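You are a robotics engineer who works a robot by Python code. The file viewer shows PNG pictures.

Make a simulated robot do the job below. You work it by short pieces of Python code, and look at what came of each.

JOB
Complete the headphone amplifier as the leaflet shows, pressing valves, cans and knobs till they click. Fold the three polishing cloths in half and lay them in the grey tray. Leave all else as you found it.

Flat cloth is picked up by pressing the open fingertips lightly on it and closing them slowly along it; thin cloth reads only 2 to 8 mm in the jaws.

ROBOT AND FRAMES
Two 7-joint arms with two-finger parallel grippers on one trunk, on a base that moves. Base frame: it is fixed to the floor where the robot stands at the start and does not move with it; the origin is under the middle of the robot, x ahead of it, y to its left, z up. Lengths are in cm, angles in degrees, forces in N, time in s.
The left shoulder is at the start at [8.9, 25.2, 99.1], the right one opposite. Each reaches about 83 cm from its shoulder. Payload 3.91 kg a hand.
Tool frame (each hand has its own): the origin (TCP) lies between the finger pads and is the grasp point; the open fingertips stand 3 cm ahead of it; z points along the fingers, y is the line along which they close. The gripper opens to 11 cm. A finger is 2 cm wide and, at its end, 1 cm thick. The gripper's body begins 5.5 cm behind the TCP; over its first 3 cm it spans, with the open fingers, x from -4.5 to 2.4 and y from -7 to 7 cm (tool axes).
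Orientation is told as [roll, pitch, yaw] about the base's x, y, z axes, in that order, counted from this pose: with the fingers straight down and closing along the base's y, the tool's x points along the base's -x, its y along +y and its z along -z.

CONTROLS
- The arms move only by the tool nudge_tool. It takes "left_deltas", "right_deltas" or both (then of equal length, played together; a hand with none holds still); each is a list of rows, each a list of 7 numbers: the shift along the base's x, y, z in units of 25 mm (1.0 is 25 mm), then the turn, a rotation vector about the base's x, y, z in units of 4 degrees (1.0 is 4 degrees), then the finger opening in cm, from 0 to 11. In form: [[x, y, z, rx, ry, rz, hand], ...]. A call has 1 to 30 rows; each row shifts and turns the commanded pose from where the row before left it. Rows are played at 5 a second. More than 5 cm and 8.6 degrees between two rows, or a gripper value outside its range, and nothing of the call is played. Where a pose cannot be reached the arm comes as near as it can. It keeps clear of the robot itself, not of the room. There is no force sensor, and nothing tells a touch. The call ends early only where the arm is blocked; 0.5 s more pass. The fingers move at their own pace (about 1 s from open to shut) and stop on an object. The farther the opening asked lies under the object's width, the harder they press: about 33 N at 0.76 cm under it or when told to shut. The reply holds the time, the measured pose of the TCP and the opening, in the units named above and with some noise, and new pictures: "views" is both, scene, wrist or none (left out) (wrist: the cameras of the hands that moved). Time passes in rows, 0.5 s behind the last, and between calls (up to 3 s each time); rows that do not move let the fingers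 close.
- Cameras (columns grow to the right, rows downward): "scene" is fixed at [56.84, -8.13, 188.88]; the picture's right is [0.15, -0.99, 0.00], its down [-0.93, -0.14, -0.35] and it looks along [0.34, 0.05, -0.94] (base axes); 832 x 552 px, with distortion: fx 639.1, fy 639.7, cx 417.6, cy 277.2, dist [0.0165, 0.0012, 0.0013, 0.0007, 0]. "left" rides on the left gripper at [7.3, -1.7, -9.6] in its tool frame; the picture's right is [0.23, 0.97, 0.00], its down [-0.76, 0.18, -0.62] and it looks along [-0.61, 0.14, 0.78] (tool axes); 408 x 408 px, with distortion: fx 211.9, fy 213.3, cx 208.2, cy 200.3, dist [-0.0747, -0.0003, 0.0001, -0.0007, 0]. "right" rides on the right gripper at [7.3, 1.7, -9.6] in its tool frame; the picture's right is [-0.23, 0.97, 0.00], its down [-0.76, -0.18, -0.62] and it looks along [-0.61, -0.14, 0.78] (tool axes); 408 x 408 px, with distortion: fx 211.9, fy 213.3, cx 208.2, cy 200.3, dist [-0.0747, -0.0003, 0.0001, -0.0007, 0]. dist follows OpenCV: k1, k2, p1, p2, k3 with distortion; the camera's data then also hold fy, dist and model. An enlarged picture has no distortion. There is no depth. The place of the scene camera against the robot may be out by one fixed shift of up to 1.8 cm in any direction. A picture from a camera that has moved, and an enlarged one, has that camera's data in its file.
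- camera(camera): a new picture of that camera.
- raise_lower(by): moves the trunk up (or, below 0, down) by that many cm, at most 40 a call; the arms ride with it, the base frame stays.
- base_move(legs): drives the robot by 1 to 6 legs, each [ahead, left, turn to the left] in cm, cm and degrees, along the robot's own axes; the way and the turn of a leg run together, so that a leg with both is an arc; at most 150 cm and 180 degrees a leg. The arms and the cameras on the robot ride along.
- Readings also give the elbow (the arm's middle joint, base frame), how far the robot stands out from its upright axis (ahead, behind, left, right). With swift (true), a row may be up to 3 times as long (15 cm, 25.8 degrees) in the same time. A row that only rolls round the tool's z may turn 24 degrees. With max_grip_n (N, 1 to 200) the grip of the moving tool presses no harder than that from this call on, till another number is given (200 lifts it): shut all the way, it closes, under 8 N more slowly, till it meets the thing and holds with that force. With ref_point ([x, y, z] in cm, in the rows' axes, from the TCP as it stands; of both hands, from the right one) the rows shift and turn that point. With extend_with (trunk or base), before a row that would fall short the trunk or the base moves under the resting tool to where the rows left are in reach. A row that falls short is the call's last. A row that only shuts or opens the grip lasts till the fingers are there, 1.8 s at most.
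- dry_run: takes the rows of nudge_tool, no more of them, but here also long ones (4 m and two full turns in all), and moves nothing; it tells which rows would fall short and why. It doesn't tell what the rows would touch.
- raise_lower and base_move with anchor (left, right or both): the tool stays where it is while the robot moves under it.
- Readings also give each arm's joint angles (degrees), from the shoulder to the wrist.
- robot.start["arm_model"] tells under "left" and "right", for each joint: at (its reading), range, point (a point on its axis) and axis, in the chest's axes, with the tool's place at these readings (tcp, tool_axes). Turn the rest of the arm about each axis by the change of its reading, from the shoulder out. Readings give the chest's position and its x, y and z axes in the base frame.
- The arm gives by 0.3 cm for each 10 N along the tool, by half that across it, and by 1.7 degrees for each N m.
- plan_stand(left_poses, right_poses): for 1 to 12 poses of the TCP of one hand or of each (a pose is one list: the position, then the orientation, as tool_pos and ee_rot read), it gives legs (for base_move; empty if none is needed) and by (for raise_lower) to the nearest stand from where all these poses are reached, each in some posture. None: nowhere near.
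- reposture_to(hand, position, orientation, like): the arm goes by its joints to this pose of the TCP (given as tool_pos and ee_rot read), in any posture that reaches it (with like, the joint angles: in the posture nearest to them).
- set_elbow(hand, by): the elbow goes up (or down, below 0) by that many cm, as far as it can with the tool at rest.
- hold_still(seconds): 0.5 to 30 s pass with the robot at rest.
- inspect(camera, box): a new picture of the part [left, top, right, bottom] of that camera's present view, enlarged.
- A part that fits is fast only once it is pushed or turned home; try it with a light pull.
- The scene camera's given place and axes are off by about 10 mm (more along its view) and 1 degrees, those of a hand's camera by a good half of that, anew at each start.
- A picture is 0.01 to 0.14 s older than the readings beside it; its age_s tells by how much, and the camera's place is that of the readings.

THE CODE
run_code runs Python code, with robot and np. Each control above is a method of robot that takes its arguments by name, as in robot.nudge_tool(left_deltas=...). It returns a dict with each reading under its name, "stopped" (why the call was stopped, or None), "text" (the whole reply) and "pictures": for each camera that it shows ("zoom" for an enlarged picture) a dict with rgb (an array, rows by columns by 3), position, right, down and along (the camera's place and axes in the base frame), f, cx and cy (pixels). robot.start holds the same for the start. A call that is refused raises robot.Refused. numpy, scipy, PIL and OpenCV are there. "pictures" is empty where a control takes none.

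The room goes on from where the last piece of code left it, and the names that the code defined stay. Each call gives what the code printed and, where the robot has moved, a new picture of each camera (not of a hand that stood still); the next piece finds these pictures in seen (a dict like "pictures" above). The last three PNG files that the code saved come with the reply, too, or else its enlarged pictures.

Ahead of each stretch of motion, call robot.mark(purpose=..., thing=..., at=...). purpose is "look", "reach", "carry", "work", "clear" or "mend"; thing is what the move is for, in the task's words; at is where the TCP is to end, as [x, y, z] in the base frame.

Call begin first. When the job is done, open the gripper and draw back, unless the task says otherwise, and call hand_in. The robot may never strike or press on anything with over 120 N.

Request:
begin()

```text
The code runs in /workdir/runs/start0.
clock: 0.0
left_tool_pos: [50.48, 9.39, 98.26]
left_ee_rot: [0.0, 0.0, -0.4]
left_gripper_width: 10.99
left_joint angles: [132.4, 22.2, -66.4, 94.2, -81.7, 115.3, -105.4]
left_elbow: [40.49, 35.19, 103.71]
right_tool_pos: [33.49, -27.4, 107.95]
right_ee_rot: [0.5, -0.3, -0.2]
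right_gripper_width: 10.99
right_joint angles: [26.3, 125.7, 51.5, 120.3, -39.8, 98.5, -125.2]
right_elbow: [14.49, -50.81, 119.8]
trunk travel left (down, up): [-25.0, 26.4]
robot x, y, heading: [0.32, -0.11, 0.1]
stands out: [55.0, 32.0, 43.0, 59.0]
chest position: [7.32, 0.01, 100.31]
chest axes: [[0.8068, 0.0, -0.5908], [0.0, 1.0, 0.0], [0.5908, 0.0, 0.8068]]
at 0 s; pictures: scene, right, left
```

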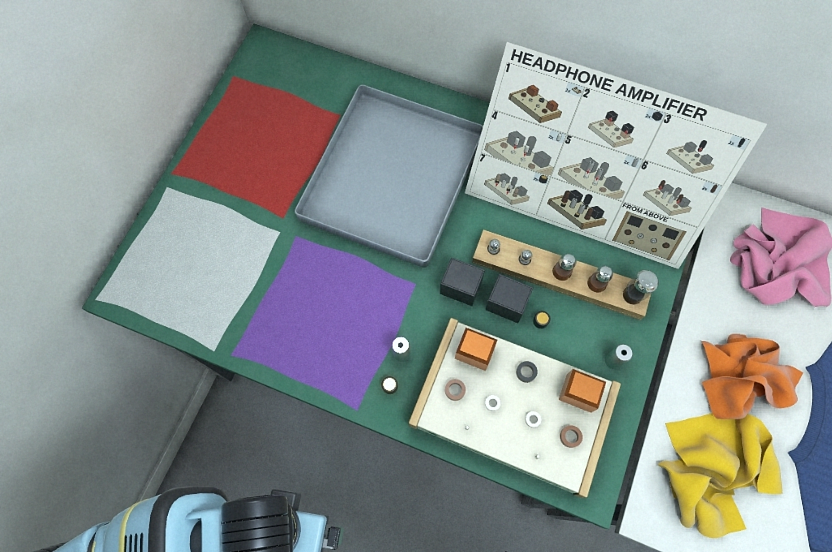

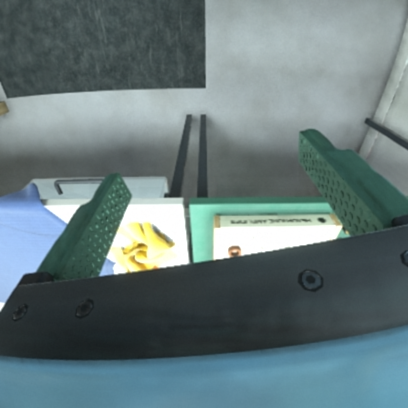

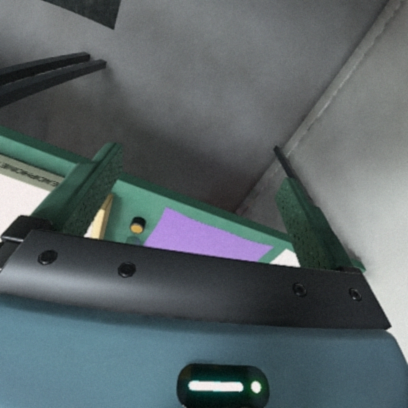

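```python
import json
print(robot.start.keys())
print(robot.start['text'])
for k,v in robot.start['pictures'].items():
    print(k,{a:(b if a!='rgb' else b.shape) for a,b in v.items()})
print(robot.start['arm_model'])
from PIL import Image
r=robot.inspect(camera='scene',box=[460,30,780,280])
print(r['text'])
z=r['pictures']['zoom']; print({a:(b if a!='rgb' else b.shape) for a,b in z.items()})
Image.fromarray(z['rgb']).save('leaflet.png')
r=robot.inspect(camera='scene',box=[370,220,680,510])
Image.fromarray(r['pictures']['zoom']['rgb']).save('parts.png')
```

```text
dict_keys(['stopped', 'text', 'clock', 'left_tool_pos', 'left_ee_rot', 'left_gripper_width', 'left_joint angles', 'left_elbow', 'right_tool_pos', 'right_ee_rot', 'right_gripper_width', 'right_joint angles', 'right_elbow', 'trunk travel left (down, up)', 'robot x, y, heading', 'stands out', 'chest position', 'chest axes', 'pictures', 'arm_model'])
clock: 0.0
left_tool_pos: [50.48, 9.39, 98.26]
left_ee_rot: [0.0, 0.0, -0.4]
left_gripper_width: 10.99
left_joint angles: [132.4, 22.2, -66.4, 94.2, -81.7, 115.3, -105.4]
left_elbow: [40.49, 35.19, 103.71]
right_tool_pos: [33.49, -27.4, 107.95]
right_ee_rot: [0.5, -0.3, -0.2]
right_gripper_width: 10.99
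right_joint angles: [26.3, 125.7, 51.5, 120.3, -39.8, 98.5, -125.2]
right_elbow: [14.49, -50.81, 119.8]
trunk travel left (down, up): [-25.0, 26.4]
robot x, y, heading: [0.32, -0.11, 0.1]
stands out: [55.0, 32.0, 43.0, 59.0]
chest position: [7.32, 0.01, 100.31]
chest axes: [[0.8068, 0.0, -0.5908], [0.0, 1.0, 0.0], [0.5908, 0.0, 0.8068]]
scene {'position': array([ 56.84,  -8.13, 188.88]), 'right': array([ 0.1516, -0.9884,  0.    ]), 'down': array([-0.9271, -0.1422, -0.3469]), 'along': array([ 0.3429,  0.0526, -0.9379]), 'f': 639.1, 'cx': 417.6, 'cy': 277.2, 'fy': 639.7, 'dist': array([0.0165, 0.0012, 0.0013, 0.0007, 0.    ]), 'model': 'radial', 'age_s': 0.025, 'rgb': (552, 832, 3)}
right {'position': array([ 26.12, -25.74, 117.47]), 'right': array([0.2326, 0.9725, 0.0086]), 'down': array([ 0.7595, -0.1871,  0.6231]), 'along': array([ 0.6077, -0.1384, -0.7821]), 'f': 211.9, 'cx': 208.2, 'cy': 200.3, 'fy': 213.3, 'dist': array([-0.0747, -0.0003,  0.0001, -0.0007,  0.    ]), 'model': 'radial', 'age_s': 0.029, 'rgb': (408, 408, 3)}
left {'position': array([ 43.2 ,   7.69, 107.81]), 'right': array([-0.2193,  0.9757,  0.0018]), 'down': array([0.765 , 0.1709, 0.6209]), 'along': array([ 0.6055,  0.1376, -0.7838]), 'f': 211.9, 'cx': 208.2, 'cy': 200.3, 'fy': 213.3, 'dist': array([-0.0747, -0.0003,  0.0001, -0.0007,  0.    ]), 'model': 'radial', 'age_s': 0.031, 'rgb': (408, 408, 3)}
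{'left': {'at': [132.39, 22.23, -66.38, 94.15, -81.68, 115.33, -105.39], 'range': [[-66.0, 170.0], [-23.0, 147.0], [-147.0, 147.0], [2.0, 144.0], [-164.0, 164.0], [-115.0, 115.0], [-172.0, 172.0]], 'point': [[2.0, 18.2, 0.0], [2.0, 25.2, 0.0], [8.83, 28.98, 6.23], [24.71, 35.25, 22.36], [26.13, 27.61, 29.09], [24.8, 9.37, 39.18], [28.05, 9.37, 34.74]], 'axis': [[0.0, -1.0, 0.0], [-0.6742, 0.0, 0.7386], [-0.6837, -0.3784, -0.6241], [0.7297, -0.3709, -0.5745], [0.0636, 0.8733, -0.483], [0.7793, 0.2589, 0.5707], [-0.5907, -0.0005, 0.8069]], 'slides': [False, False, False, False, False, False, False], 'tcp': [36.02, 9.38, 23.85], 'tool_axes': [[-0.8069, 0.0068, -0.5907], [0.0051, 1.0, 0.0044], [0.5907, 0.0005, -0.8069]]}, 'right': {'at': [26.32, 125.73, 51.53, 120.33, -39.76, 98.53, -125.19], 'range': [[-66.0, 170.0], [-23.0, 147.0], [-147.0, 147.0], [2.0, 144.0], [-164.0, 164.0], [-115.0, 115.0], [-172.0, 172.0]], 'point': [[2.0, -18.2, 0.0], [2.0, -25.2, 0.0], [-0.58, -33.3, 5.23], [-5.79, -50.84, 19.96], [-2.41, -44.34, 27.17], [5.29, -27.54, 36.89], [8.56, -27.49, 32.47]], 'axis': [[0.0, -1.0, 0.0], [-0.8964, 0.0, -0.4433], [-0.2589, -0.8118, 0.5235], [-0.9257, 0.3633, 0.1056], [0.3689, 0.8046, 0.4654], [-0.6577, 0.5798, -0.4809], [0.5947, 0.0079, -0.8039]], 'slides': [False, False, False, False, False, False, False], 'tcp': [16.59, -27.39, 21.62], 'tool_axes': [[-0.8039, 0.0043, -0.5947], [-0.0013, 1.0, 0.0089], [0.5947, 0.0079, -0.8039]]}}
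2.21 times; it has an f, cx and cy of its own
{'position': array([ 56.84,  -8.13, 188.88]), 'right': array([ 0.1516, -0.9884,  0.    ]), 'down': array([-0.9271, -0.1422, -0.3469]), 'along': array([ 0.3429,  0.0526, -0.9379]), 'f': 1409.8, 'cx': -27.9, 'cy': 544.1, 'age_s': 0.025, 'rgb': (550, 832, 3)}
at 0 s; pictures: leaflet.png, parts.png
```

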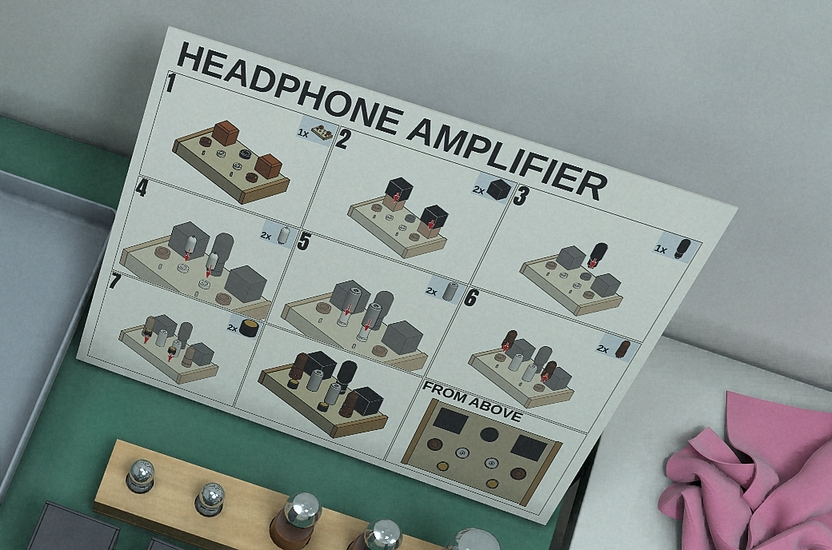

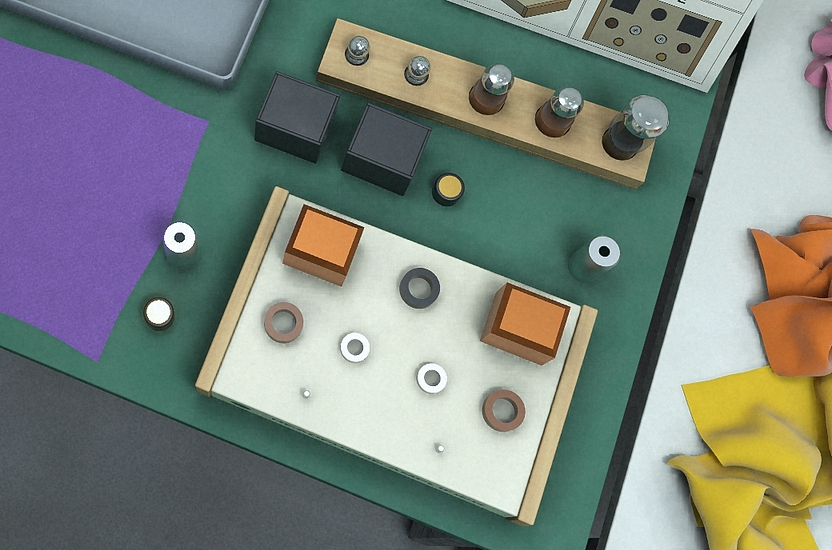

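```python
def zoom(box,name,cam='scene'):
    r=robot.inspect(camera=cam,box=box)
    z=r['pictures']['zoom']
    if name: Image.fromarray(z['rgb']).save(name)
    return z
zoom([490,55,630,150],'a.png'); zoom([575,75,715,170],'b.png'); zoom([630,110,770,205],'c.png')
```

```text
at 0 s; pictures: a.png, b.png, c.png
```

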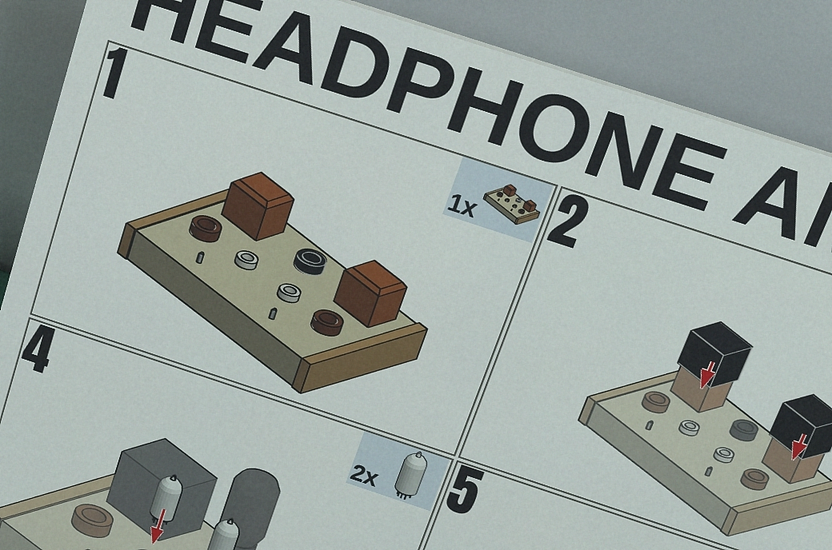

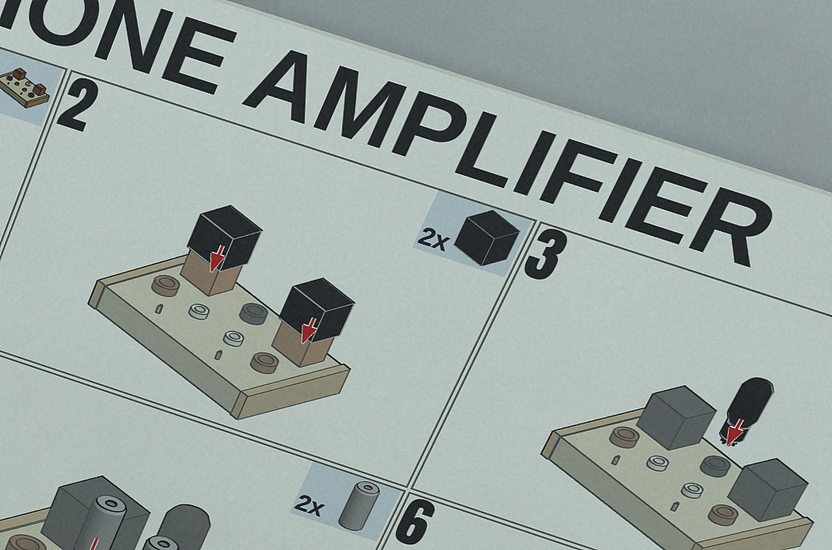

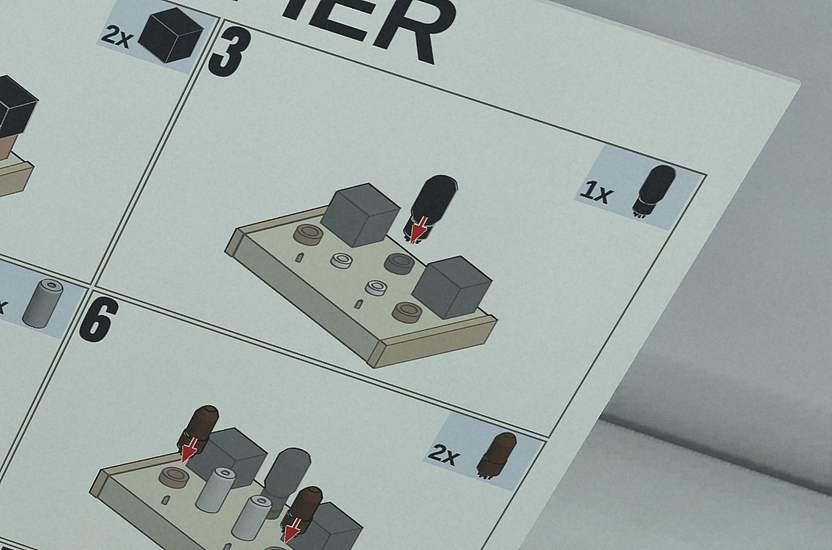

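```python
zoom([465,100,605,215],'a.png'); zoom([530,135,670,240],'b.png'); zoom([595,165,735,270],'c.png')
```

```text
at 0 s; pictures: a.png, b.png, c.png
```

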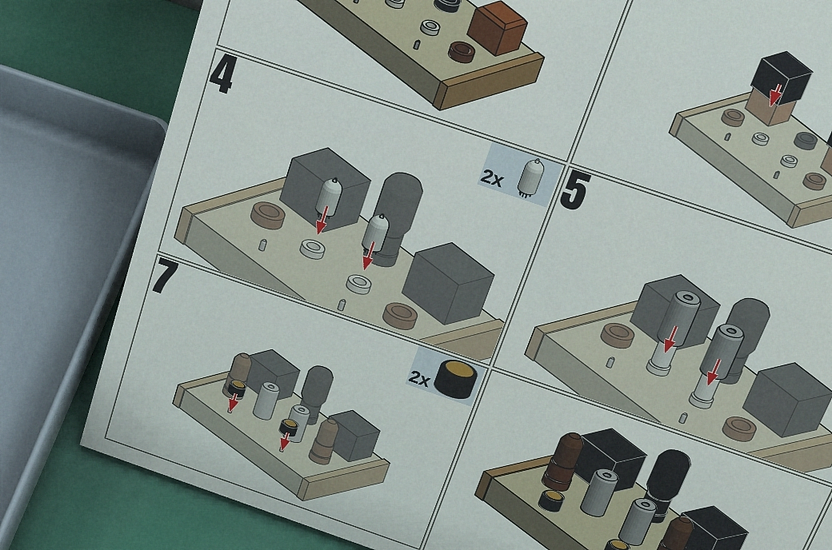

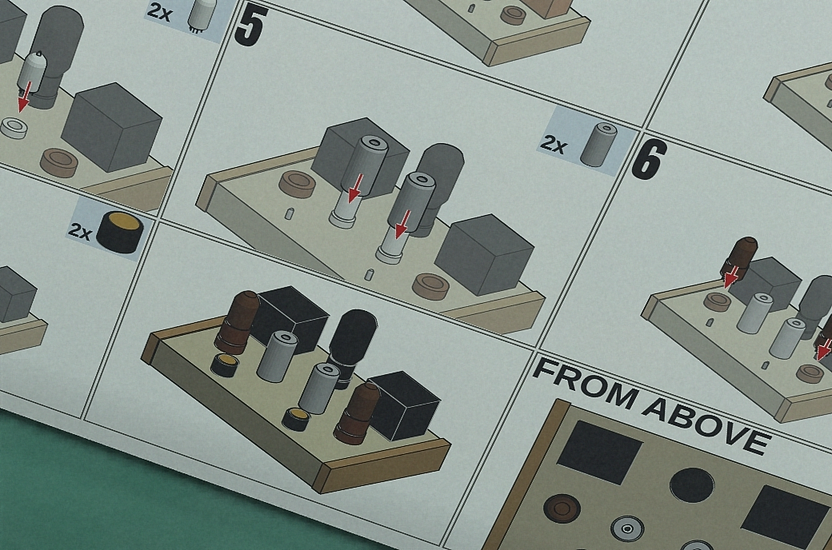

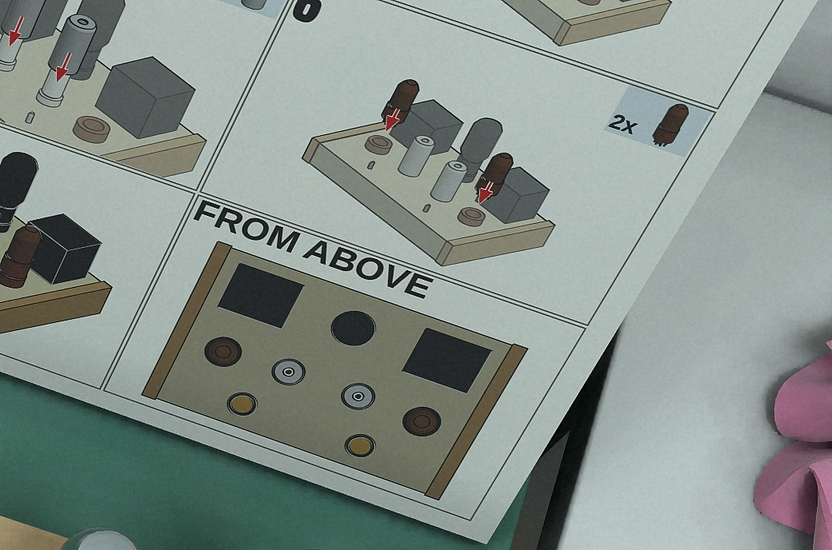

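```python
zoom([430,220,570,330],'a.png'); zoom([540,235,680,375],'b.png'); zoom([365,315,505,440],'c.png')
```

```text
at 0 s; pictures: a.png, b.png, c.png
```

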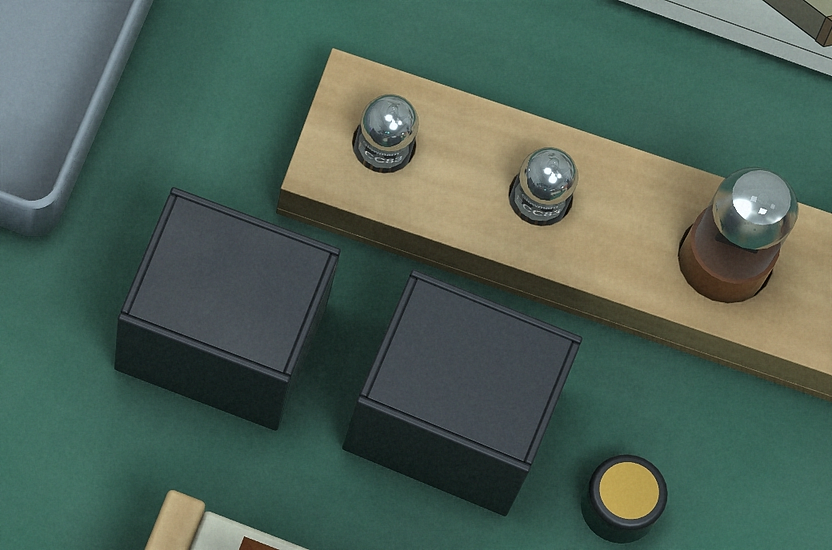

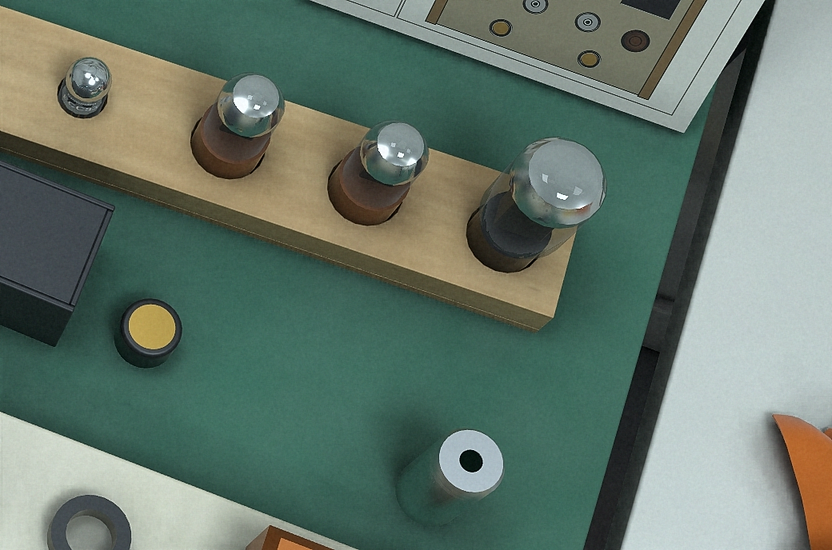

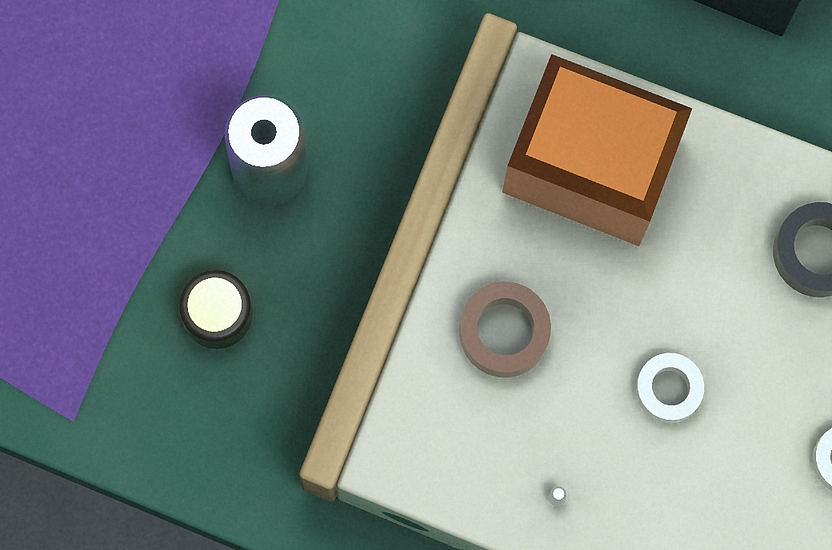

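```python
zoom([480,350,630,500],'a.png'); zoom([70,50,430,420],'b.png'); zoom([280,70,500,280],'c.png')
```

```text
at 0 s; pictures: a.png, b.png, c.png
```

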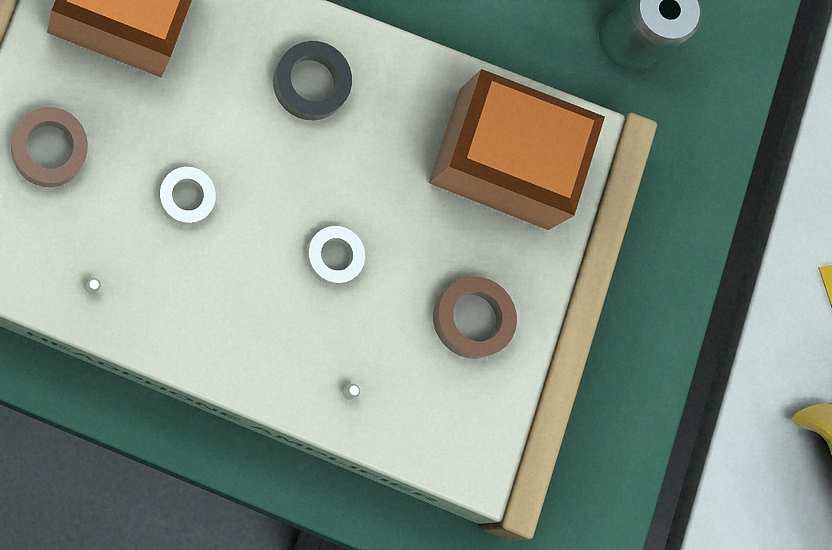

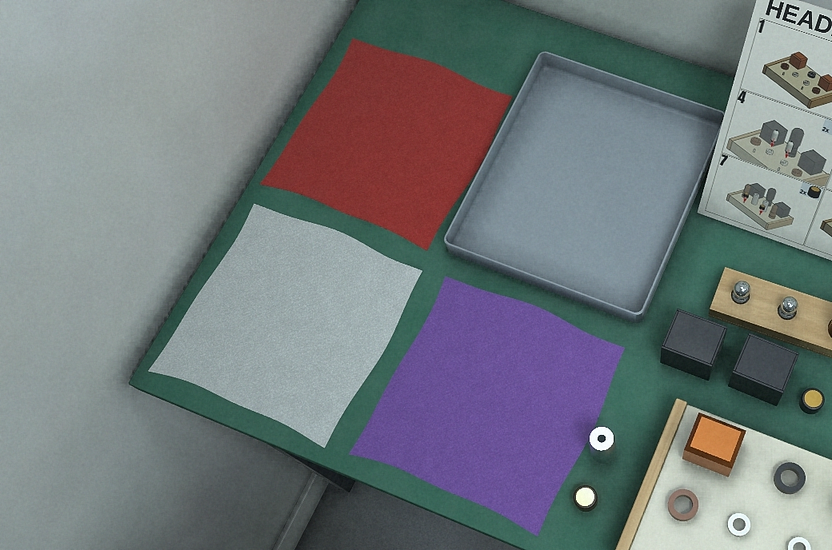

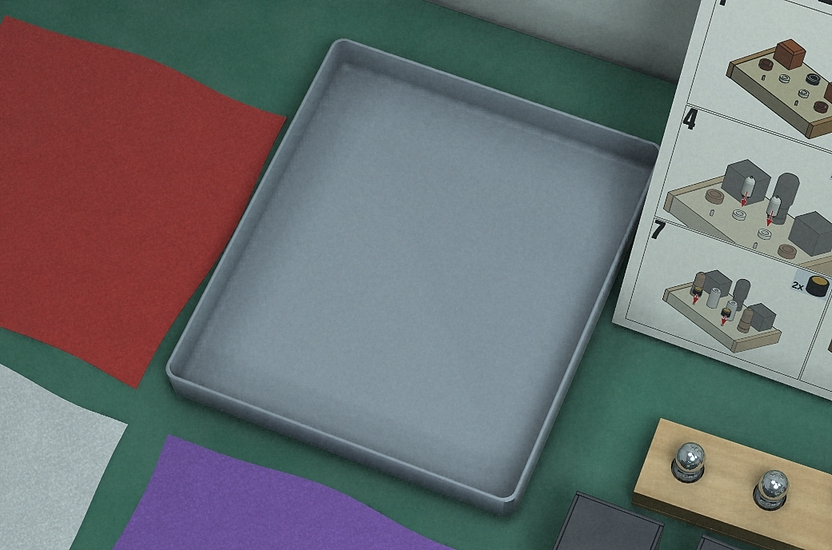

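```python
import cv2
from scipy.spatial.transform import Rotation as Rot
def ray(c,u,v):
    if 'dist' in c and c.get('dist') is not None:
        K=np.array([[c['f'],0,c['cx']],[0,c.get('fy',c['f']),c['cy']],[0,0,1]])
        p=cv2.undistortPointsIter(np.array([[[u,v]]],float),K,np.array(c['dist'],float),None,None,(3,100,1e-9))[0,0]
    else:
        p=[(u-c['cx'])/c['f'],(v-c['cy'])/c['f']]
    d=p[0]*np.array(c['right'])+p[1]*np.array(c['down'])+np.array(c['along'])
    return np.array(c['position'],float),d/np.linalg.norm(d)
def onz(c,u,v,z):
    o,d=ray(c,u,v); return o+d*(z-o[2])/d[2]
def proj(c,P):
    P=np.atleast_2d(np.array(P,float))-np.array(c['position'])
    R=np.array([c['right'],c['down'],c['along']])
    q=P@R.T
    x=q[:,0]/q[:,2];y=q[:,1]/q[:,2]
    if 'dist' in c and c.get('dist') is not None:
        k1,k2,p1,p2,k3=c['dist']; r2=x*x+y*y; f=1+k1*r2+k2*r2**2+k3*r2**3
        x,y=x*f+2*p1*x*y+p2*(r2+2*x*x), y*f+p1*(r2+2*y*y)+2*p2*x*y
    return np.squeeze(np.stack([c['f']*x+c['cx'],c.get('fy',c['f'])*y+c['cy']],1))
def tri(obs):
    A=np.zeros((3,3));b=np.zeros(3);rs=[]
    for c,u,v in obs:
        o,d=ray(c,u,v);M=np.eye(3)-np.outer(d,d);A+=M;b+=M@o;rs.append((o,d))
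    P=np.linalg.solve(A,b)
    return P,[float(np.linalg.norm(np.cross(P-o,d))) for o,d in rs]
np.set_printoptions(precision=2,suppress=True,linewidth=150)
S0=robot.start['pictures']['scene']
zl=zoom([0,120,200,320],'a.png','left'); zl2=zoom([150,150,380,330],'b.png','left'); zr=zoom([170,170,370,290],'c.png','right')
for z in (zl,zl2,zr): print({a:(b if a!='rgb' else b.shape) for a,b in z.items()})
```

```text
{'position': array([ 43.2 ,   7.69, 107.81]), 'right': array([-0.22,  0.98,  0.  ]), 'down': array([0.77, 0.17, 0.62]), 'along': array([ 0.61,  0.14, -0.78]), 'f': 377.6, 'cx': 422.5, 'cy': 162.1, 'age_s': 0.031, 'rgb': (408, 408, 3)}
{'position': array([ 43.2 ,   7.69, 107.81]), 'right': array([-0.22,  0.98,  0.  ]), 'down': array([0.77, 0.17, 0.62]), 'along': array([ 0.61,  0.14, -0.78]), 'f': 345.2, 'cx': 98.1, 'cy': 131.3, 'age_s': 0.031, 'rgb': (408, 408, 3)}
{'position': array([ 26.12, -25.74, 117.47]), 'right': array([0.23, 0.97, 0.01]), 'down': array([ 0.76, -0.19,  0.62]), 'along': array([ 0.61, -0.14, -0.78]), 'f': 407.4, 'cx': 74.5, 'cy': 142.6, 'age_s': 0.029, 'rgb': (408, 408, 3)}
at 0 s; pictures: a.png, b.png, c.png
```

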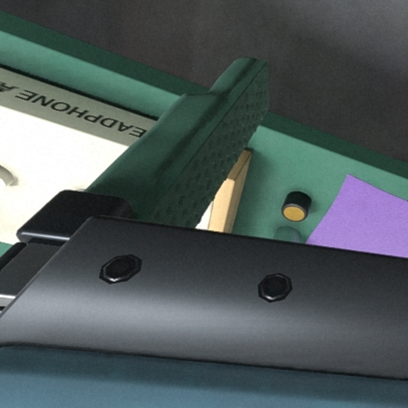

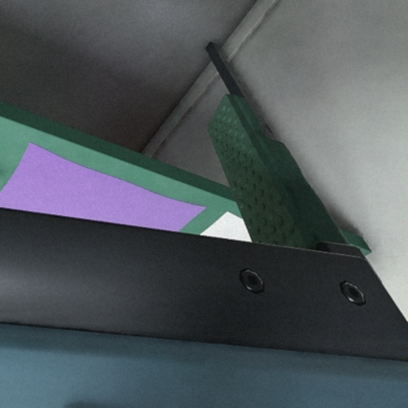

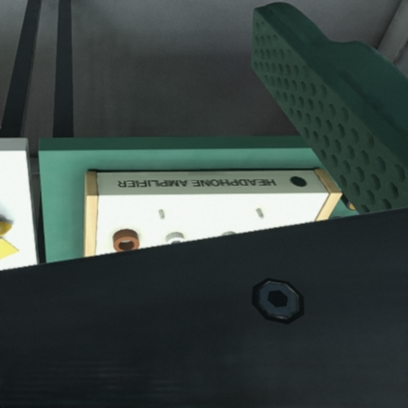

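```python
zA=zoom([430,220,570,330],None); zB=zoom([540,235,680,375],None); zC=zoom([365,315,505,440],None); zD=zoom([480,350,630,500],None); zE=zoom([70,50,430,420],None); zF=zoom([280,70,500,280],None)
print('purple NR',tri([(zC,76,420),(zl,347,175)]),tri([(zC,76,420),(zl2,30,142)]))
print('purple NL',tri([(zE,350,453),(zl2,207,207)]))
print('knob',tri([(zC,214,304),(zl,294,212)]))
print('pinL',tri([(zD,94,285),(zr,261,216)]))
print('pinR',tri([(zD,354,390),(zr,163,217)]))
print('brownR',tri([(zD,477,315),(zr,126,244)]))
print('table cornerR',tri([(S0,613,528),(zr,39,149)]))
print('wood corner',tri([(zC,303,480),(zl,250,165)]))
```

```text
purple NR (array([72.28,  5.17, 74.85]), [0.29899610657227554, 0.2989961065722619]) (array([72.32,  5.23, 74.56]), [0.3208786579647229, 0.320878657964723])
purple NL (array([77.93, 30.15, 76.09]), [1.1566793989442474, 1.1566793989442639])
knob (array([77.24,  0.12, 77.17]), [0.0865340240210169, 0.08653402402101566])
pinL (array([ 70.57, -12.86,  83.22]), [1.3281520543202032, 1.3281520543201886])
pinR (array([ 68.18, -24.78,  82.69]), [1.1087413696334816, 1.1087413696334898])
brownR (array([ 72.31, -30.05,  82.73]), [0.875735886496229, 0.875735886496222])
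table cornerR (array([ 59.81, -39.44,  74.27]), [1.0267219824628087, 1.0267219824628173])
wood corner (array([71.  , -4.43, 77.27]), [0.12343358589841913, 0.12343358589842074])
at 0 s; pictures: 022_zoom.png, 023_zoom.png, 024_zoom.png
```

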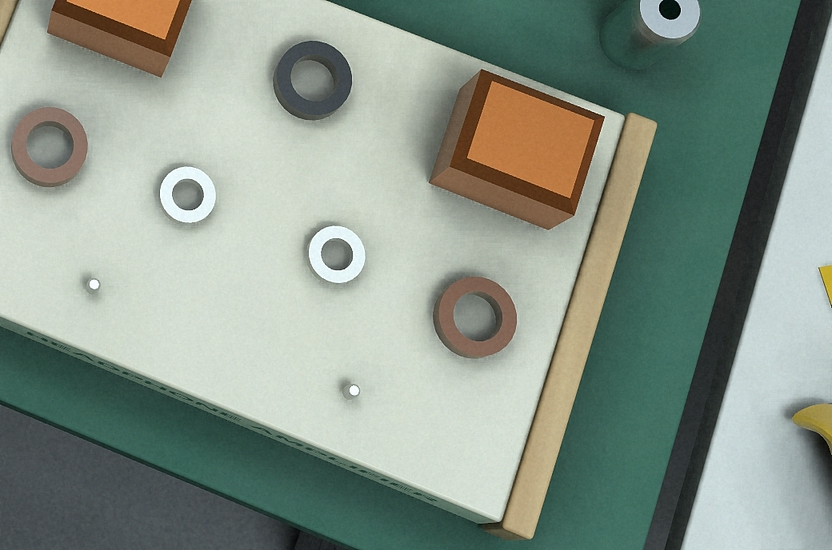

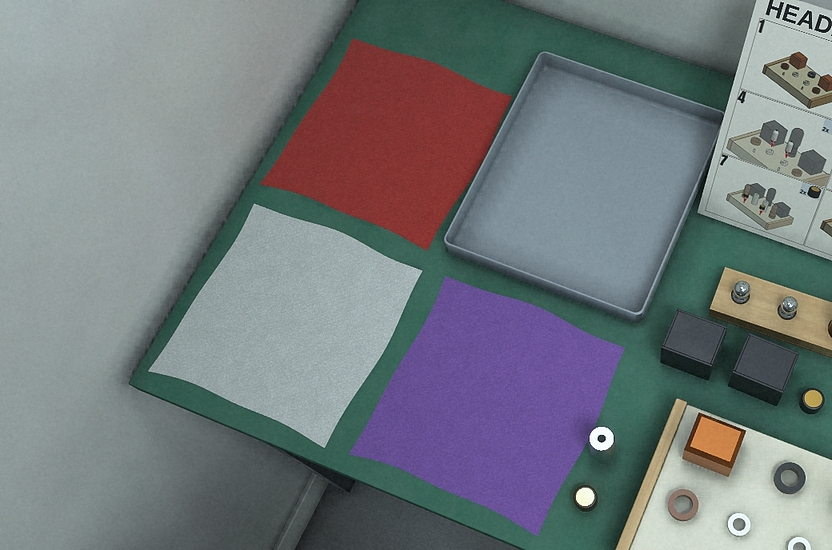

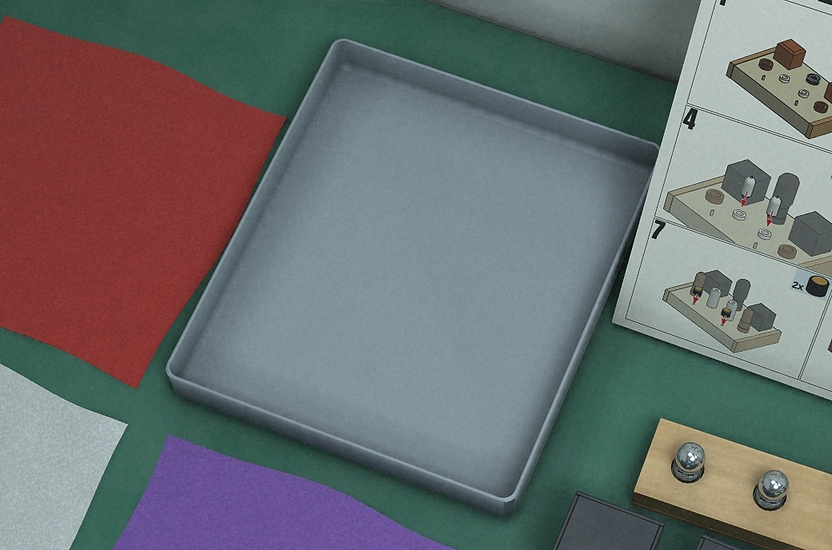

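```python
def topdown(c,z,x0,x1,y0,y1,s,name,grid=5):
    xs=np.arange(x1,x0,-1/s); ys=np.arange(y1,y0,-1/s)
    X,Y=np.meshgrid(xs,ys,indexing='ij')
    uv=proj(c,np.stack([X.ravel(),Y.ravel(),np.full(X.size,z)],1)).reshape(X.shape+(2,)).astype(np.float32)
    im=cv2.remap(c['rgb'],uv[...,0],uv[...,1],cv2.INTER_CUBIC).copy()
    if grid:
        for x in np.arange(np.ceil(x0/grid)*grid,x1,grid):
            r=int((x1-x)*s); ov=im.copy(); cv2.line(ov,(0,r),(im.shape[1],r),(255,255,0),1); im=cv2.addWeighted(im,.7,ov,.3,0); cv2.putText(im,'%g'%x,(0,r),0,.4,(255,255,0),1)
        for y in np.arange(np.ceil(y0/grid)*grid,y1,grid):
            r=int((y1-y)*s); ov=im.copy(); cv2.line(ov,(r,0),(r,im.shape[0]),(255,255,0),1); im=cv2.addWeighted(im,.7,ov,.3,0); cv2.putText(im,'%g'%y,(r,12),0,.4,(255,255,0),1)
    if name: Image.fromarray(im).save(name)
    return im
topdown(S0,75,45,165,-65,85,7,'a.png',10)
for n,(u,v) in dict(tNL=(83,307),tNR=(613,527),tFL=(254,24),tFR=(700,170)).items(): print(n,onz(S0,u,v,75))
for n,pts in dict(red=[(351,40),(512,97),(429,249),(261,185)],white=[(254,204),(422,270),(326,446),(149,371)],purple=[(445,277),(624,348),(537,535),(350,453)]).items():
    P=np.array([onz(zE,u,v,75) for u,v in pts]); print(n,P, np.linalg.norm(P-np.roll(P,1,0),axis=1))
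P=np.array([onz(zF,u,v,78.5) for u,v in [(338,37),(665,146),(512,506),(165,374)]]);print(P,np.linalg.norm(P-np.roll(P,1,0),axis=1))
```

```text
tNL [83.24 58.92 75.  ]
tNR [ 59.94 -40.3   75.  ]
tFL [152.19  43.26  75.  ]
tFR [129.92 -54.53  75.  ]
red [[137.71  44.54  75.  ]
 [131.74  19.73  75.  ]
 [106.89  26.01  75.  ]
 [112.81  50.64  75.  ]] [25.64 25.51 25.62 25.34]
white [[109.86  50.75  75.  ]
 [103.79  26.24  75.  ]
 [ 78.97  32.53  75.  ]
 [ 84.98  57.06  75.  ]] [25.67 25.26 25.61 25.25]
purple [[103.26  23.04  75.  ]
 [ 97.08  -1.56  75.  ]
 [ 72.27   5.03  75.  ]
 [ 78.56  29.41  75.  ]] [25.51 25.37 25.66 25.17]
[[137.51  16.26  78.5 ]
 [131.43 -10.44  78.5 ]
 [100.2   -3.17  78.5 ]
 [106.6   23.34  78.5 ]] [31.72 27.38 32.06 27.28]
at 0 s; pictures: a.png
```

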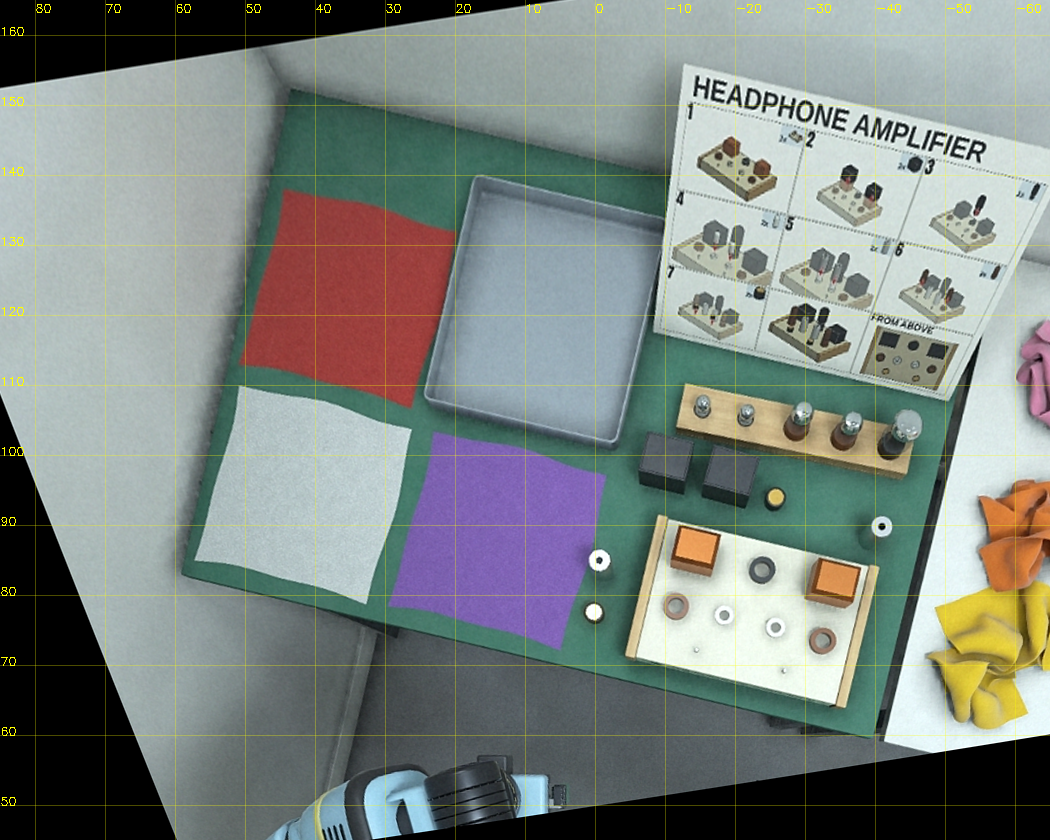

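```python
TH=np.radians(-13.2)
U=np.array([np.cos(TH),np.sin(TH),0]);V=np.array([-np.sin(TH),np.cos(TH),0]);Z=np.array([0,0,1.])
def T2B(u,v,z): return u*U+v*V+z*Z
def B2T(P): P=np.array(P); return np.stack([P@U,P@V,P@Z],-1)
rough=dict(cov1=onz(zA,229,282,81),cov2=onz(zA,470,369,81),sv1=onz(zA,385,143,78),sv2=onz(zA,541,194,78),bv1=onz(zB,228,143,78),bv2=onz(zB,365,189,78),big=onz(zB,504,235,78),
 knob2=onz(zB,152,326,77),can2=onz(zB,471,461,81),can1=onz(zC,264,132,81),knob1=onz(zC,214,304,77),tr1=onz(zC,602,133,86),tr2=onz(zD,531,140,86),
 sBig=onz(zD,314,79,82),sW1=onz(zD,188,194,82),sW2=onz(zD,337,254,82),sB1=onz(zD,50,145,82),sB2=onz(zD,477,315,82),p1=onz(zD,94,285,82.5),p2=onz(zD,354,390,82.5))
for k,p in rough.items(): print(k,p,B2T(p))
poses=[list(rough[k][:2])+[z,0,0,-13.2] for k,z in [('cov1',80),('big',86),('big',98),('sv1',81),('can1',80),('can2',80),('knob1',78),('p1',85),('p2',85),('sB2',98),('tr1',95)]]
r=robot.plan_stand(right_poses=poses); print(r['text'])
poses=[list(rough[k][:2])+[z,0,-20,-13.2] for k,z in [('cov1',80),('big',86),('big',98),('sv1',81),('can1',80),('can2',80),('knob1',78),('p1',85),('p2',85),('sB2',98),('tr1',95)]]
r=robot.plan_stand(right_poses=poses); print(r['text'])
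r=robot.plan_stand(left_poses=[list(T2B(111,70,78))+[0,0,76.8]],right_poses=[list(T2B(111,54,78))+[0,0,76.8]]); print(r['text'])
r=robot.plan_stand(left_poses=[list(T2B(111,70,78))+[0,0,-13.2]]); print(r['text'])
```

```text
cov1 [ 97.67 -10.07  81.  ] [97.39 12.5  81.  ]
cov2 [ 95.69 -18.96  81.  ] [97.49  3.39 81.  ]
sv1 [105.21 -15.2   78.  ] [105.9    9.23  78.  ]
sv2 [104.04 -21.18  78.  ] [106.13   3.14  78.  ]
bv1 [102.58 -28.18  78.  ] [106.31  -4.01  78.  ]
bv2 [101.25 -34.69  78.  ] [106.5  -10.65  78.  ]
big [ 99.95 -41.2   78.  ] [106.72 -17.29  78.  ]
knob2 [ 93.4  -25.56  77.  ] [96.76 -3.56 77.  ]
can2 [ 88.06 -39.26  81.  ] [ 94.7  -18.11  81.  ]
can1 [83.49 -1.05 81.  ] [81.52 18.04 81.  ]
knob1 [77.24  0.05 77.  ] [75.19 17.68 77.  ]
tr1 [ 84.13 -13.88  86.  ] [85.08  5.7  86.  ]
tr2 [ 79.79 -32.06  86.  ] [ 85.   -12.99  86.  ]
sBig [ 81.98 -22.98  82.  ] [85.06 -3.65 82.  ]
sW1 [ 75.89 -17.85  82.  ] [77.96 -0.05 82.  ]
sW2 [ 74.25 -24.73  82.  ] [77.93 -7.12 82.  ]
sB1 [ 77.14 -11.4   82.  ] [77.71  6.51 82.  ]
sB2 [ 72.53 -31.1   82.  ] [ 77.71 -13.72  82.  ]
p1 [ 71.18 -14.13  82.5 ] [72.53  2.5  82.5 ]
p2 [ 68.44 -25.91  82.5 ] [72.55 -9.6  82.5 ]
legs: [[30.0, -7.5, 0.0], [0.0, 0.0, 15.0]]
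by: -10.0
legs: [[30.0, 0.0, 0.0], [0.0, 0.0, 30.0]]
by: -20.0
legs: [[60.0, 30.0, 0.0]]
by: 0.0
legs: [[60.0, 15.0, 0.0], [0.0, 0.0, -15.0]]
by: 0.0
at 0 s; pictures: scene
```

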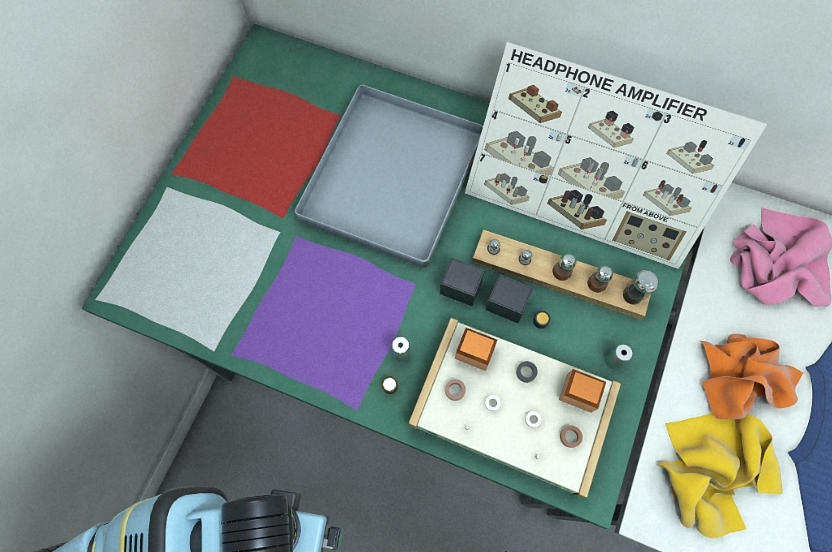

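```python
from scipy.optimize import least_squares
R0=np.diag([-1.,1,-1])
def rpy2R(r): return Rot.from_euler('xyz',r,degrees=True).as_matrix()@R0
def R2rpy(R): return Rot.from_matrix(R@R0.T).as_euler('xyz',degrees=True)
AM=robot.start['arm_model']
def rodr(a,t):
    K=np.array([[0,-a[2],a[1]],[a[2],0,-a[0]],[-a[1],a[0],0]]); return np.eye(3)+np.sin(t)*K+(1-np.cos(t))*K@K
def fk(hand,q):
    m=AM[hand];R=np.eye(3);t=np.zeros(3);pts=[]
    for i in range(7):
        a=np.array(m['axis'][i]);a=a/np.linalg.norm(a);p=np.array(m['point'][i])
        pts.append(R@p+t)
        Ri=rodr(a,np.radians(q[i]-m['at'][i])); t=t+R@(p-Ri@p); R=R@Ri
    return R@np.array(m['tcp'])+t, R@np.array(m['tool_axes']).T, np.array(pts)
def chest_of(r): return np.array(r['chest position']),np.array(r['chest axes']).T
cp,cR=chest_of(robot.start)
for h in ('left','right'):
    p,R,pts=fk(h,robot.start[h+'_joint angles']); print(cp+cR@p,R2rpy(cR@R),cp+cR@pts[3], cp+cR@pts[1],cp+cR@pts[5])
def ik(hand,P,R,cp,cR,q0,wmid=0.02,wq=0.0):
    rg=np.array(AM[hand]['range']);mid=rg.mean(1);half=(rg[:,1]-rg[:,0])/2
    Pc=cR.T@(np.array(P)-cp);Rc=cR.T@R
    def f(q):
        p,Rr,_=fk(hand,q)
        return np.r_[p-Pc,Rot.from_matrix(Rr@Rc.T).as_rotvec()*30,wmid*10*((q-mid)/half)**3,wq*(q-q0)]
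    s=least_squares(f,np.clip(q0,rg[:,0]+.1,rg[:,1]-.1),bounds=(rg[:,0],rg[:,1]),max_nfev=60)
    q=s.x;e=f(q)
    return q,np.linalg.norm(e[:6]),np.minimum(q-rg[:,0],rg[:,1]-q),cp+cR@fk(hand,q)[2][3]
def chestT(u0,v0,hd,off=7.0,z=100.3,pitch=36.2):
    Rz=Rot.from_euler('z',hd,degrees=True).as_matrix()
    return np.array([u0,v0,0])+Rz@np.array([off,0,z]),Rz@Rot.from_euler('y',pitch,degrees=True).as_matrix()
q0=np.array(robot.start['right_joint angles'])
pts=[(97.4,12.5,80),(106.7,-17.3,85),(106.7,-17.3,100),(106,9,81),(75,18,78),(72.5,2.5,85),(72.5,-9.6,85),(77.7,-13.7,95),(85,5.7,95)]
for u0,v0 in [(36,18),(42,18)]:
  for tilt in (0,15,25):
    c,Rr=chestT(u0,v0,0); print(u0,v0,tilt)
    for P in pts:
        q,e,mg,el=ik('right',P,rpy2R([0,-tilt,0]),c,Rr,q0); print('  ',P,q.round(),round(e,2),mg.min().round(),el.round())
```

```text
[50.45  9.36 98.26] [ 0.04 -0.04 -0.46] [ 40.47  35.24 103.76] [ 8.93 25.21 99.13] [ 50.44   9.34 117.26]
[ 33.51 -27.4  107.94] [ 0.5  -0.29 -0.28] [ 14.45 -50.84 119.82] [  8.93 -25.19  99.13] [ 33.41 -27.56 126.94]
36 18 0
   (97.4, 12.5, 80) [ -54.  147.   90.   95.  -91.   80. -118.] 9.65 0.0 [ 74. -23.  99.]
   (106.7, -17.3, 85) [ -49.  147.   90.   48.  -89.   92. -165.] 1.97 0.0 [ 74. -23. 101.]
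   (106.7, -17.3, 100) [ -36.  147.   90.   47.  -86.  103. -165.] 4.44 0.0 [ 73. -23. 108.]
   (106, 9, 81) [ -53.  147.   90.   84.  -91.   78. -129.] 11.98 0.0 [ 74. -23.  99.]
   (75, 18, 78) [-58. 147.  90. 127. -95.  82. -86.] 8.42 0.0 [ 74. -23.  97.]
   (72.5, 2.5, 85) [-24. 138.  69. 135. -75.  75. -92.] 0.0 9.0 [ 68. -27. 111.]
   (72.5, -9.6, 85) [  -3.  119.   43.  138.  -75.   74. -115.] 0.0 6.0 [ 57. -35. 112.]
   (77.7, -13.7, 95) [   8.  120.   44.  121.  -61.   86. -132.] 0.0 23.0 [ 55. -35. 115.]
   (85, 5.7, 95) [ -33.  147.   90.  103.  -71.   96. -109.] 0.58 0.0 [ 72. -23. 109.]
36 18 15
   (97.4, 12.5, 80) [ -55.  147.   90.  101. -106.   76. -111.] 7.58 0.0 [ 74. -23.  98.]
   (106.7, -17.3, 85) [ -39.  142.   68.   61.  -79.   71. -158.] 0.0 5.0 [ 72. -25. 105.]
   (106.7, -17.3, 100) [ -35.  147.   89.   49.  -89.   93. -164.] 0.34 0.0 [ 73. -23. 109.]
   (106, 9, 81) [ -54.  147.   90.   88. -104.   72. -124.] 9.22 0.0 [ 74. -23.  99.]
   (75, 18, 78) [ -60.  147.   90.  134. -112.   85.  -80.] 8.57 0.0 [ 74. -23.  96.]
   (72.5, 2.5, 85) [-24. 139.  70. 144. -91.  75. -79.] 0.26 0.0 [ 68. -27. 112.]
   (72.5, -9.6, 85) [  -6.  112.   50.  144.  -89.   75. -108.] 1.79 0.0 [ 56. -37. 109.]
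   (77.7, -13.7, 95) [  18.  116.   38.  131.  -73.   78. -126.] 0.0 13.0 [ 52. -36. 114.]
   (85, 5.7, 95) [ -20.  146.   76.  113.  -77.   81. -103.] 0.0 1.0 [ 69. -23. 115.]
36 18 25
   (97.4, 12.5, 80) [ -57.  147.   90.  105. -117.   75. -106.] 6.48 0.0 [ 74. -23.  98.]
   (106.7, -17.3, 85) [ -35.  137.   63.   73.  -85.   59. -150.] 0.0 10.0 [ 70. -28. 106.]
   (106.7, -17.3, 100) [ -26.  141.   72.   62.  -80.   76. -158.] 0.0 6.0 [ 70. -26. 111.]
   (106, 9, 81) [ -56.  147.   90.   91. -114.   69. -119.] 7.62 0.0 [ 74. -23.  98.]
   (75, 18, 78) [ -64.  147.   90.  138. -125.   89.  -78.] 8.89 0.0 [ 74. -23.  94.]
   (72.5, 2.5, 85) [ -29.  141.   75.  144. -100.   82.  -75.] 2.79 0.0 [ 70. -26. 110.]
   (72.5, -9.6, 85) [ -35.  107.   80.  144.  -99.   83. -109.] 4.56 0.0 [ 57. -38. 103.]
   (77.7, -13.7, 95) [  26.  113.   31.  137.  -82.   72. -121.] 0.0 7.0 [ 50. -37. 113.]
   (85, 5.7, 95) [-19. 145.  76. 120. -87.  78. -96.] 0.0 2.0 [ 69. -24. 115.]
42 18 0
   (97.4, 12.5, 80) [ -54.  147.   90.  103.  -91.   83. -110.] 7.13 0.0 [ 80. -23.  99.]
   (106.7, -17.3, 85) [ -36.  141.   65.   65.  -72.   84. -158.] 0.0 6.0 [ 77. -26. 106.]
   (106.7, -17.3, 100) [ -26.  147.   71.   51.  -70.  102. -164.] 0.01 0.0 [ 77. -23. 112.]
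   (106, 9, 81) [ -53.  147.   90.   89.  -90.   82. -123.] 8.56 0.0 [ 80. -23.  99.]
   (75, 18, 78) [-59. 147.  90. 136. -96.  82. -77.] 8.68 0.0 [ 80. -23.  96.]
   (72.5, 2.5, 85) [-26. 138.  75. 144. -74.  76. -82.] 0.99 0.0 [ 75. -27. 111.]
   (72.5, -9.6, 85) [ -15.  110.   61.  144.  -74.   85. -110.] 2.6 0.0 [ 62. -38. 107.]
   (77.7, -13.7, 95) [  24.  117.   33.  132.  -58.   86. -128.] 0.0 12.0 [ 57. -36. 115.]
   (85, 5.7, 95) [ -19.  146.   76.  115.  -61.   85. -104.] 0.0 1.0 [ 75. -23. 115.]
42 18 15
   (97.4, 12.5, 80) [ -55.  147.   90.  109. -106.   81. -103.] 5.54 0.0 [ 80. -23.  98.]
   (106.7, -17.3, 85) [ -31.  133.   61.   82.  -81.   68. -148.] 0.0 14.0 [ 74. -30. 107.]
   (106.7, -17.3, 100) [ -21.  137.   68.   71.  -74.   85. -155.] 0.0 10.0 [ 73. -28. 113.]
   (106, 9, 81) [ -54.  147.   90.   95. -104.   77. -117.] 6.13 0.0 [ 80. -23.  99.]
   (75, 18, 78) [ -62.  147.   90.  142. -113.   88.  -72.] 9.41 0.0 [ 80. -23.  95.]
   (72.5, 2.5, 85) [-35. 143.  85. 144. -85.  87. -74.] 4.73 0.0 [ 77. -25. 108.]
   (72.5, -9.6, 85) [ -47.  106.   98.  144.  -85.   93. -110.] 6.71 0.0 [ 62. -38. 101.]
   (77.7, -13.7, 95) [  38.  113.   24.  141.  -69.   78. -124.] 0.0 3.0 [ 53. -37. 113.]
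   (85, 5.7, 95) [-15. 144.  76. 125. -74.  80. -95.] 0.0 3.0 [ 74. -24. 116.]
42 18 25
   (97.4, 12.5, 80) [ -57.  147.   90.  114. -118.   81.  -98.] 4.79 0.0 [ 80. -23.  98.]
   (106.7, -17.3, 85) [ -27.  129.   55.   91.  -89.   57. -141.] 0.0 18.0 [ 72. -31. 108.]
   (106.7, -17.3, 100) [ -18.  132.   65.   82.  -80.   75. -149.] 0.0 15.0 [ 71. -30. 112.]
   (106, 9, 81) [ -55.  147.   90.   99. -115.   75. -112.] 4.78 0.0 [ 80. -23.  98.]
   (75, 18, 78) [ -66.  147.   90.  144. -125.   92.  -73.] 10.13 0.0 [ 80. -23.  93.]
   (72.5, 2.5, 85) [-40. 147.  90. 144. -93.  95. -69.] 7.11 0.0 [ 79. -23. 106.]
   (72.5, -9.6, 85) [ -56.  104.  108.  144.  -92.   92. -112.] 9.48 0.0 [ 62. -39. 100.]
   (77.7, -13.7, 95) [  45.  111.   18.  144.  -76.   75. -122.] 1.34 0.0 [ 51. -38. 112.]
   (85, 5.7, 95) [-14. 144.  76. 131. -84.  78. -87.] 0.0 3.0 [ 73. -25. 117.]
at 0 s; pictures: none, as the robot has not moved
```

```python
rng=np.random.default_rng(0)
def ikall(hand,P,R,c,Rr,n=14):
    rg=np.array(AM[hand]['range']);out=[]
    for i in range(n):
        q,e,mg,el=ik(hand,P,R,c,Rr,rg[:,0]+rng.random(7)*(rg[:,1]-rg[:,0]))
        if e<0.1 and not any(np.abs(q-o[0]).max()<8 for o in out): out.append((q,e,mg,el))
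    return out
c,Rr=chestT(38,18,0)
for P in [(97.4,12.5,80),(77.7,-3,90)]:
    for o in ikall('right',P,rpy2R([0,-10,0]),c,Rr): print(P,o[0].round(),o[2].min().round(),o[3].round())
```

```text
(97.4, 12.5, 80) [127.  18. -91.  85.  81. -85.  67.] 30.0 [ 79. -15.  99.]
(97.4, 12.5, 80) [ 129.   18.  -95.   85.  -96.   82. -112.] 33.0 [ 79. -14. 101.]
(77.7, -3, 90) [138.  55. -82. 136.  98. -96.  81.] 8.0 [ 68. -33. 104.]
(77.7, -3, 90) [138.  55. -82. 136. -82.  96. -99.] 8.0 [ 68. -33. 104.]
(77.7, -3, 90) [ -10.  129.   62.  136.  -75.   75. -103.] 8.0 [ 64. -32. 114.]
(77.7, -3, 90) [-10. 128.  63. 136. 104. -76.  78.] 8.0 [ 64. -32. 114.]
at 0 s; pictures: none, as the robot has not moved
```

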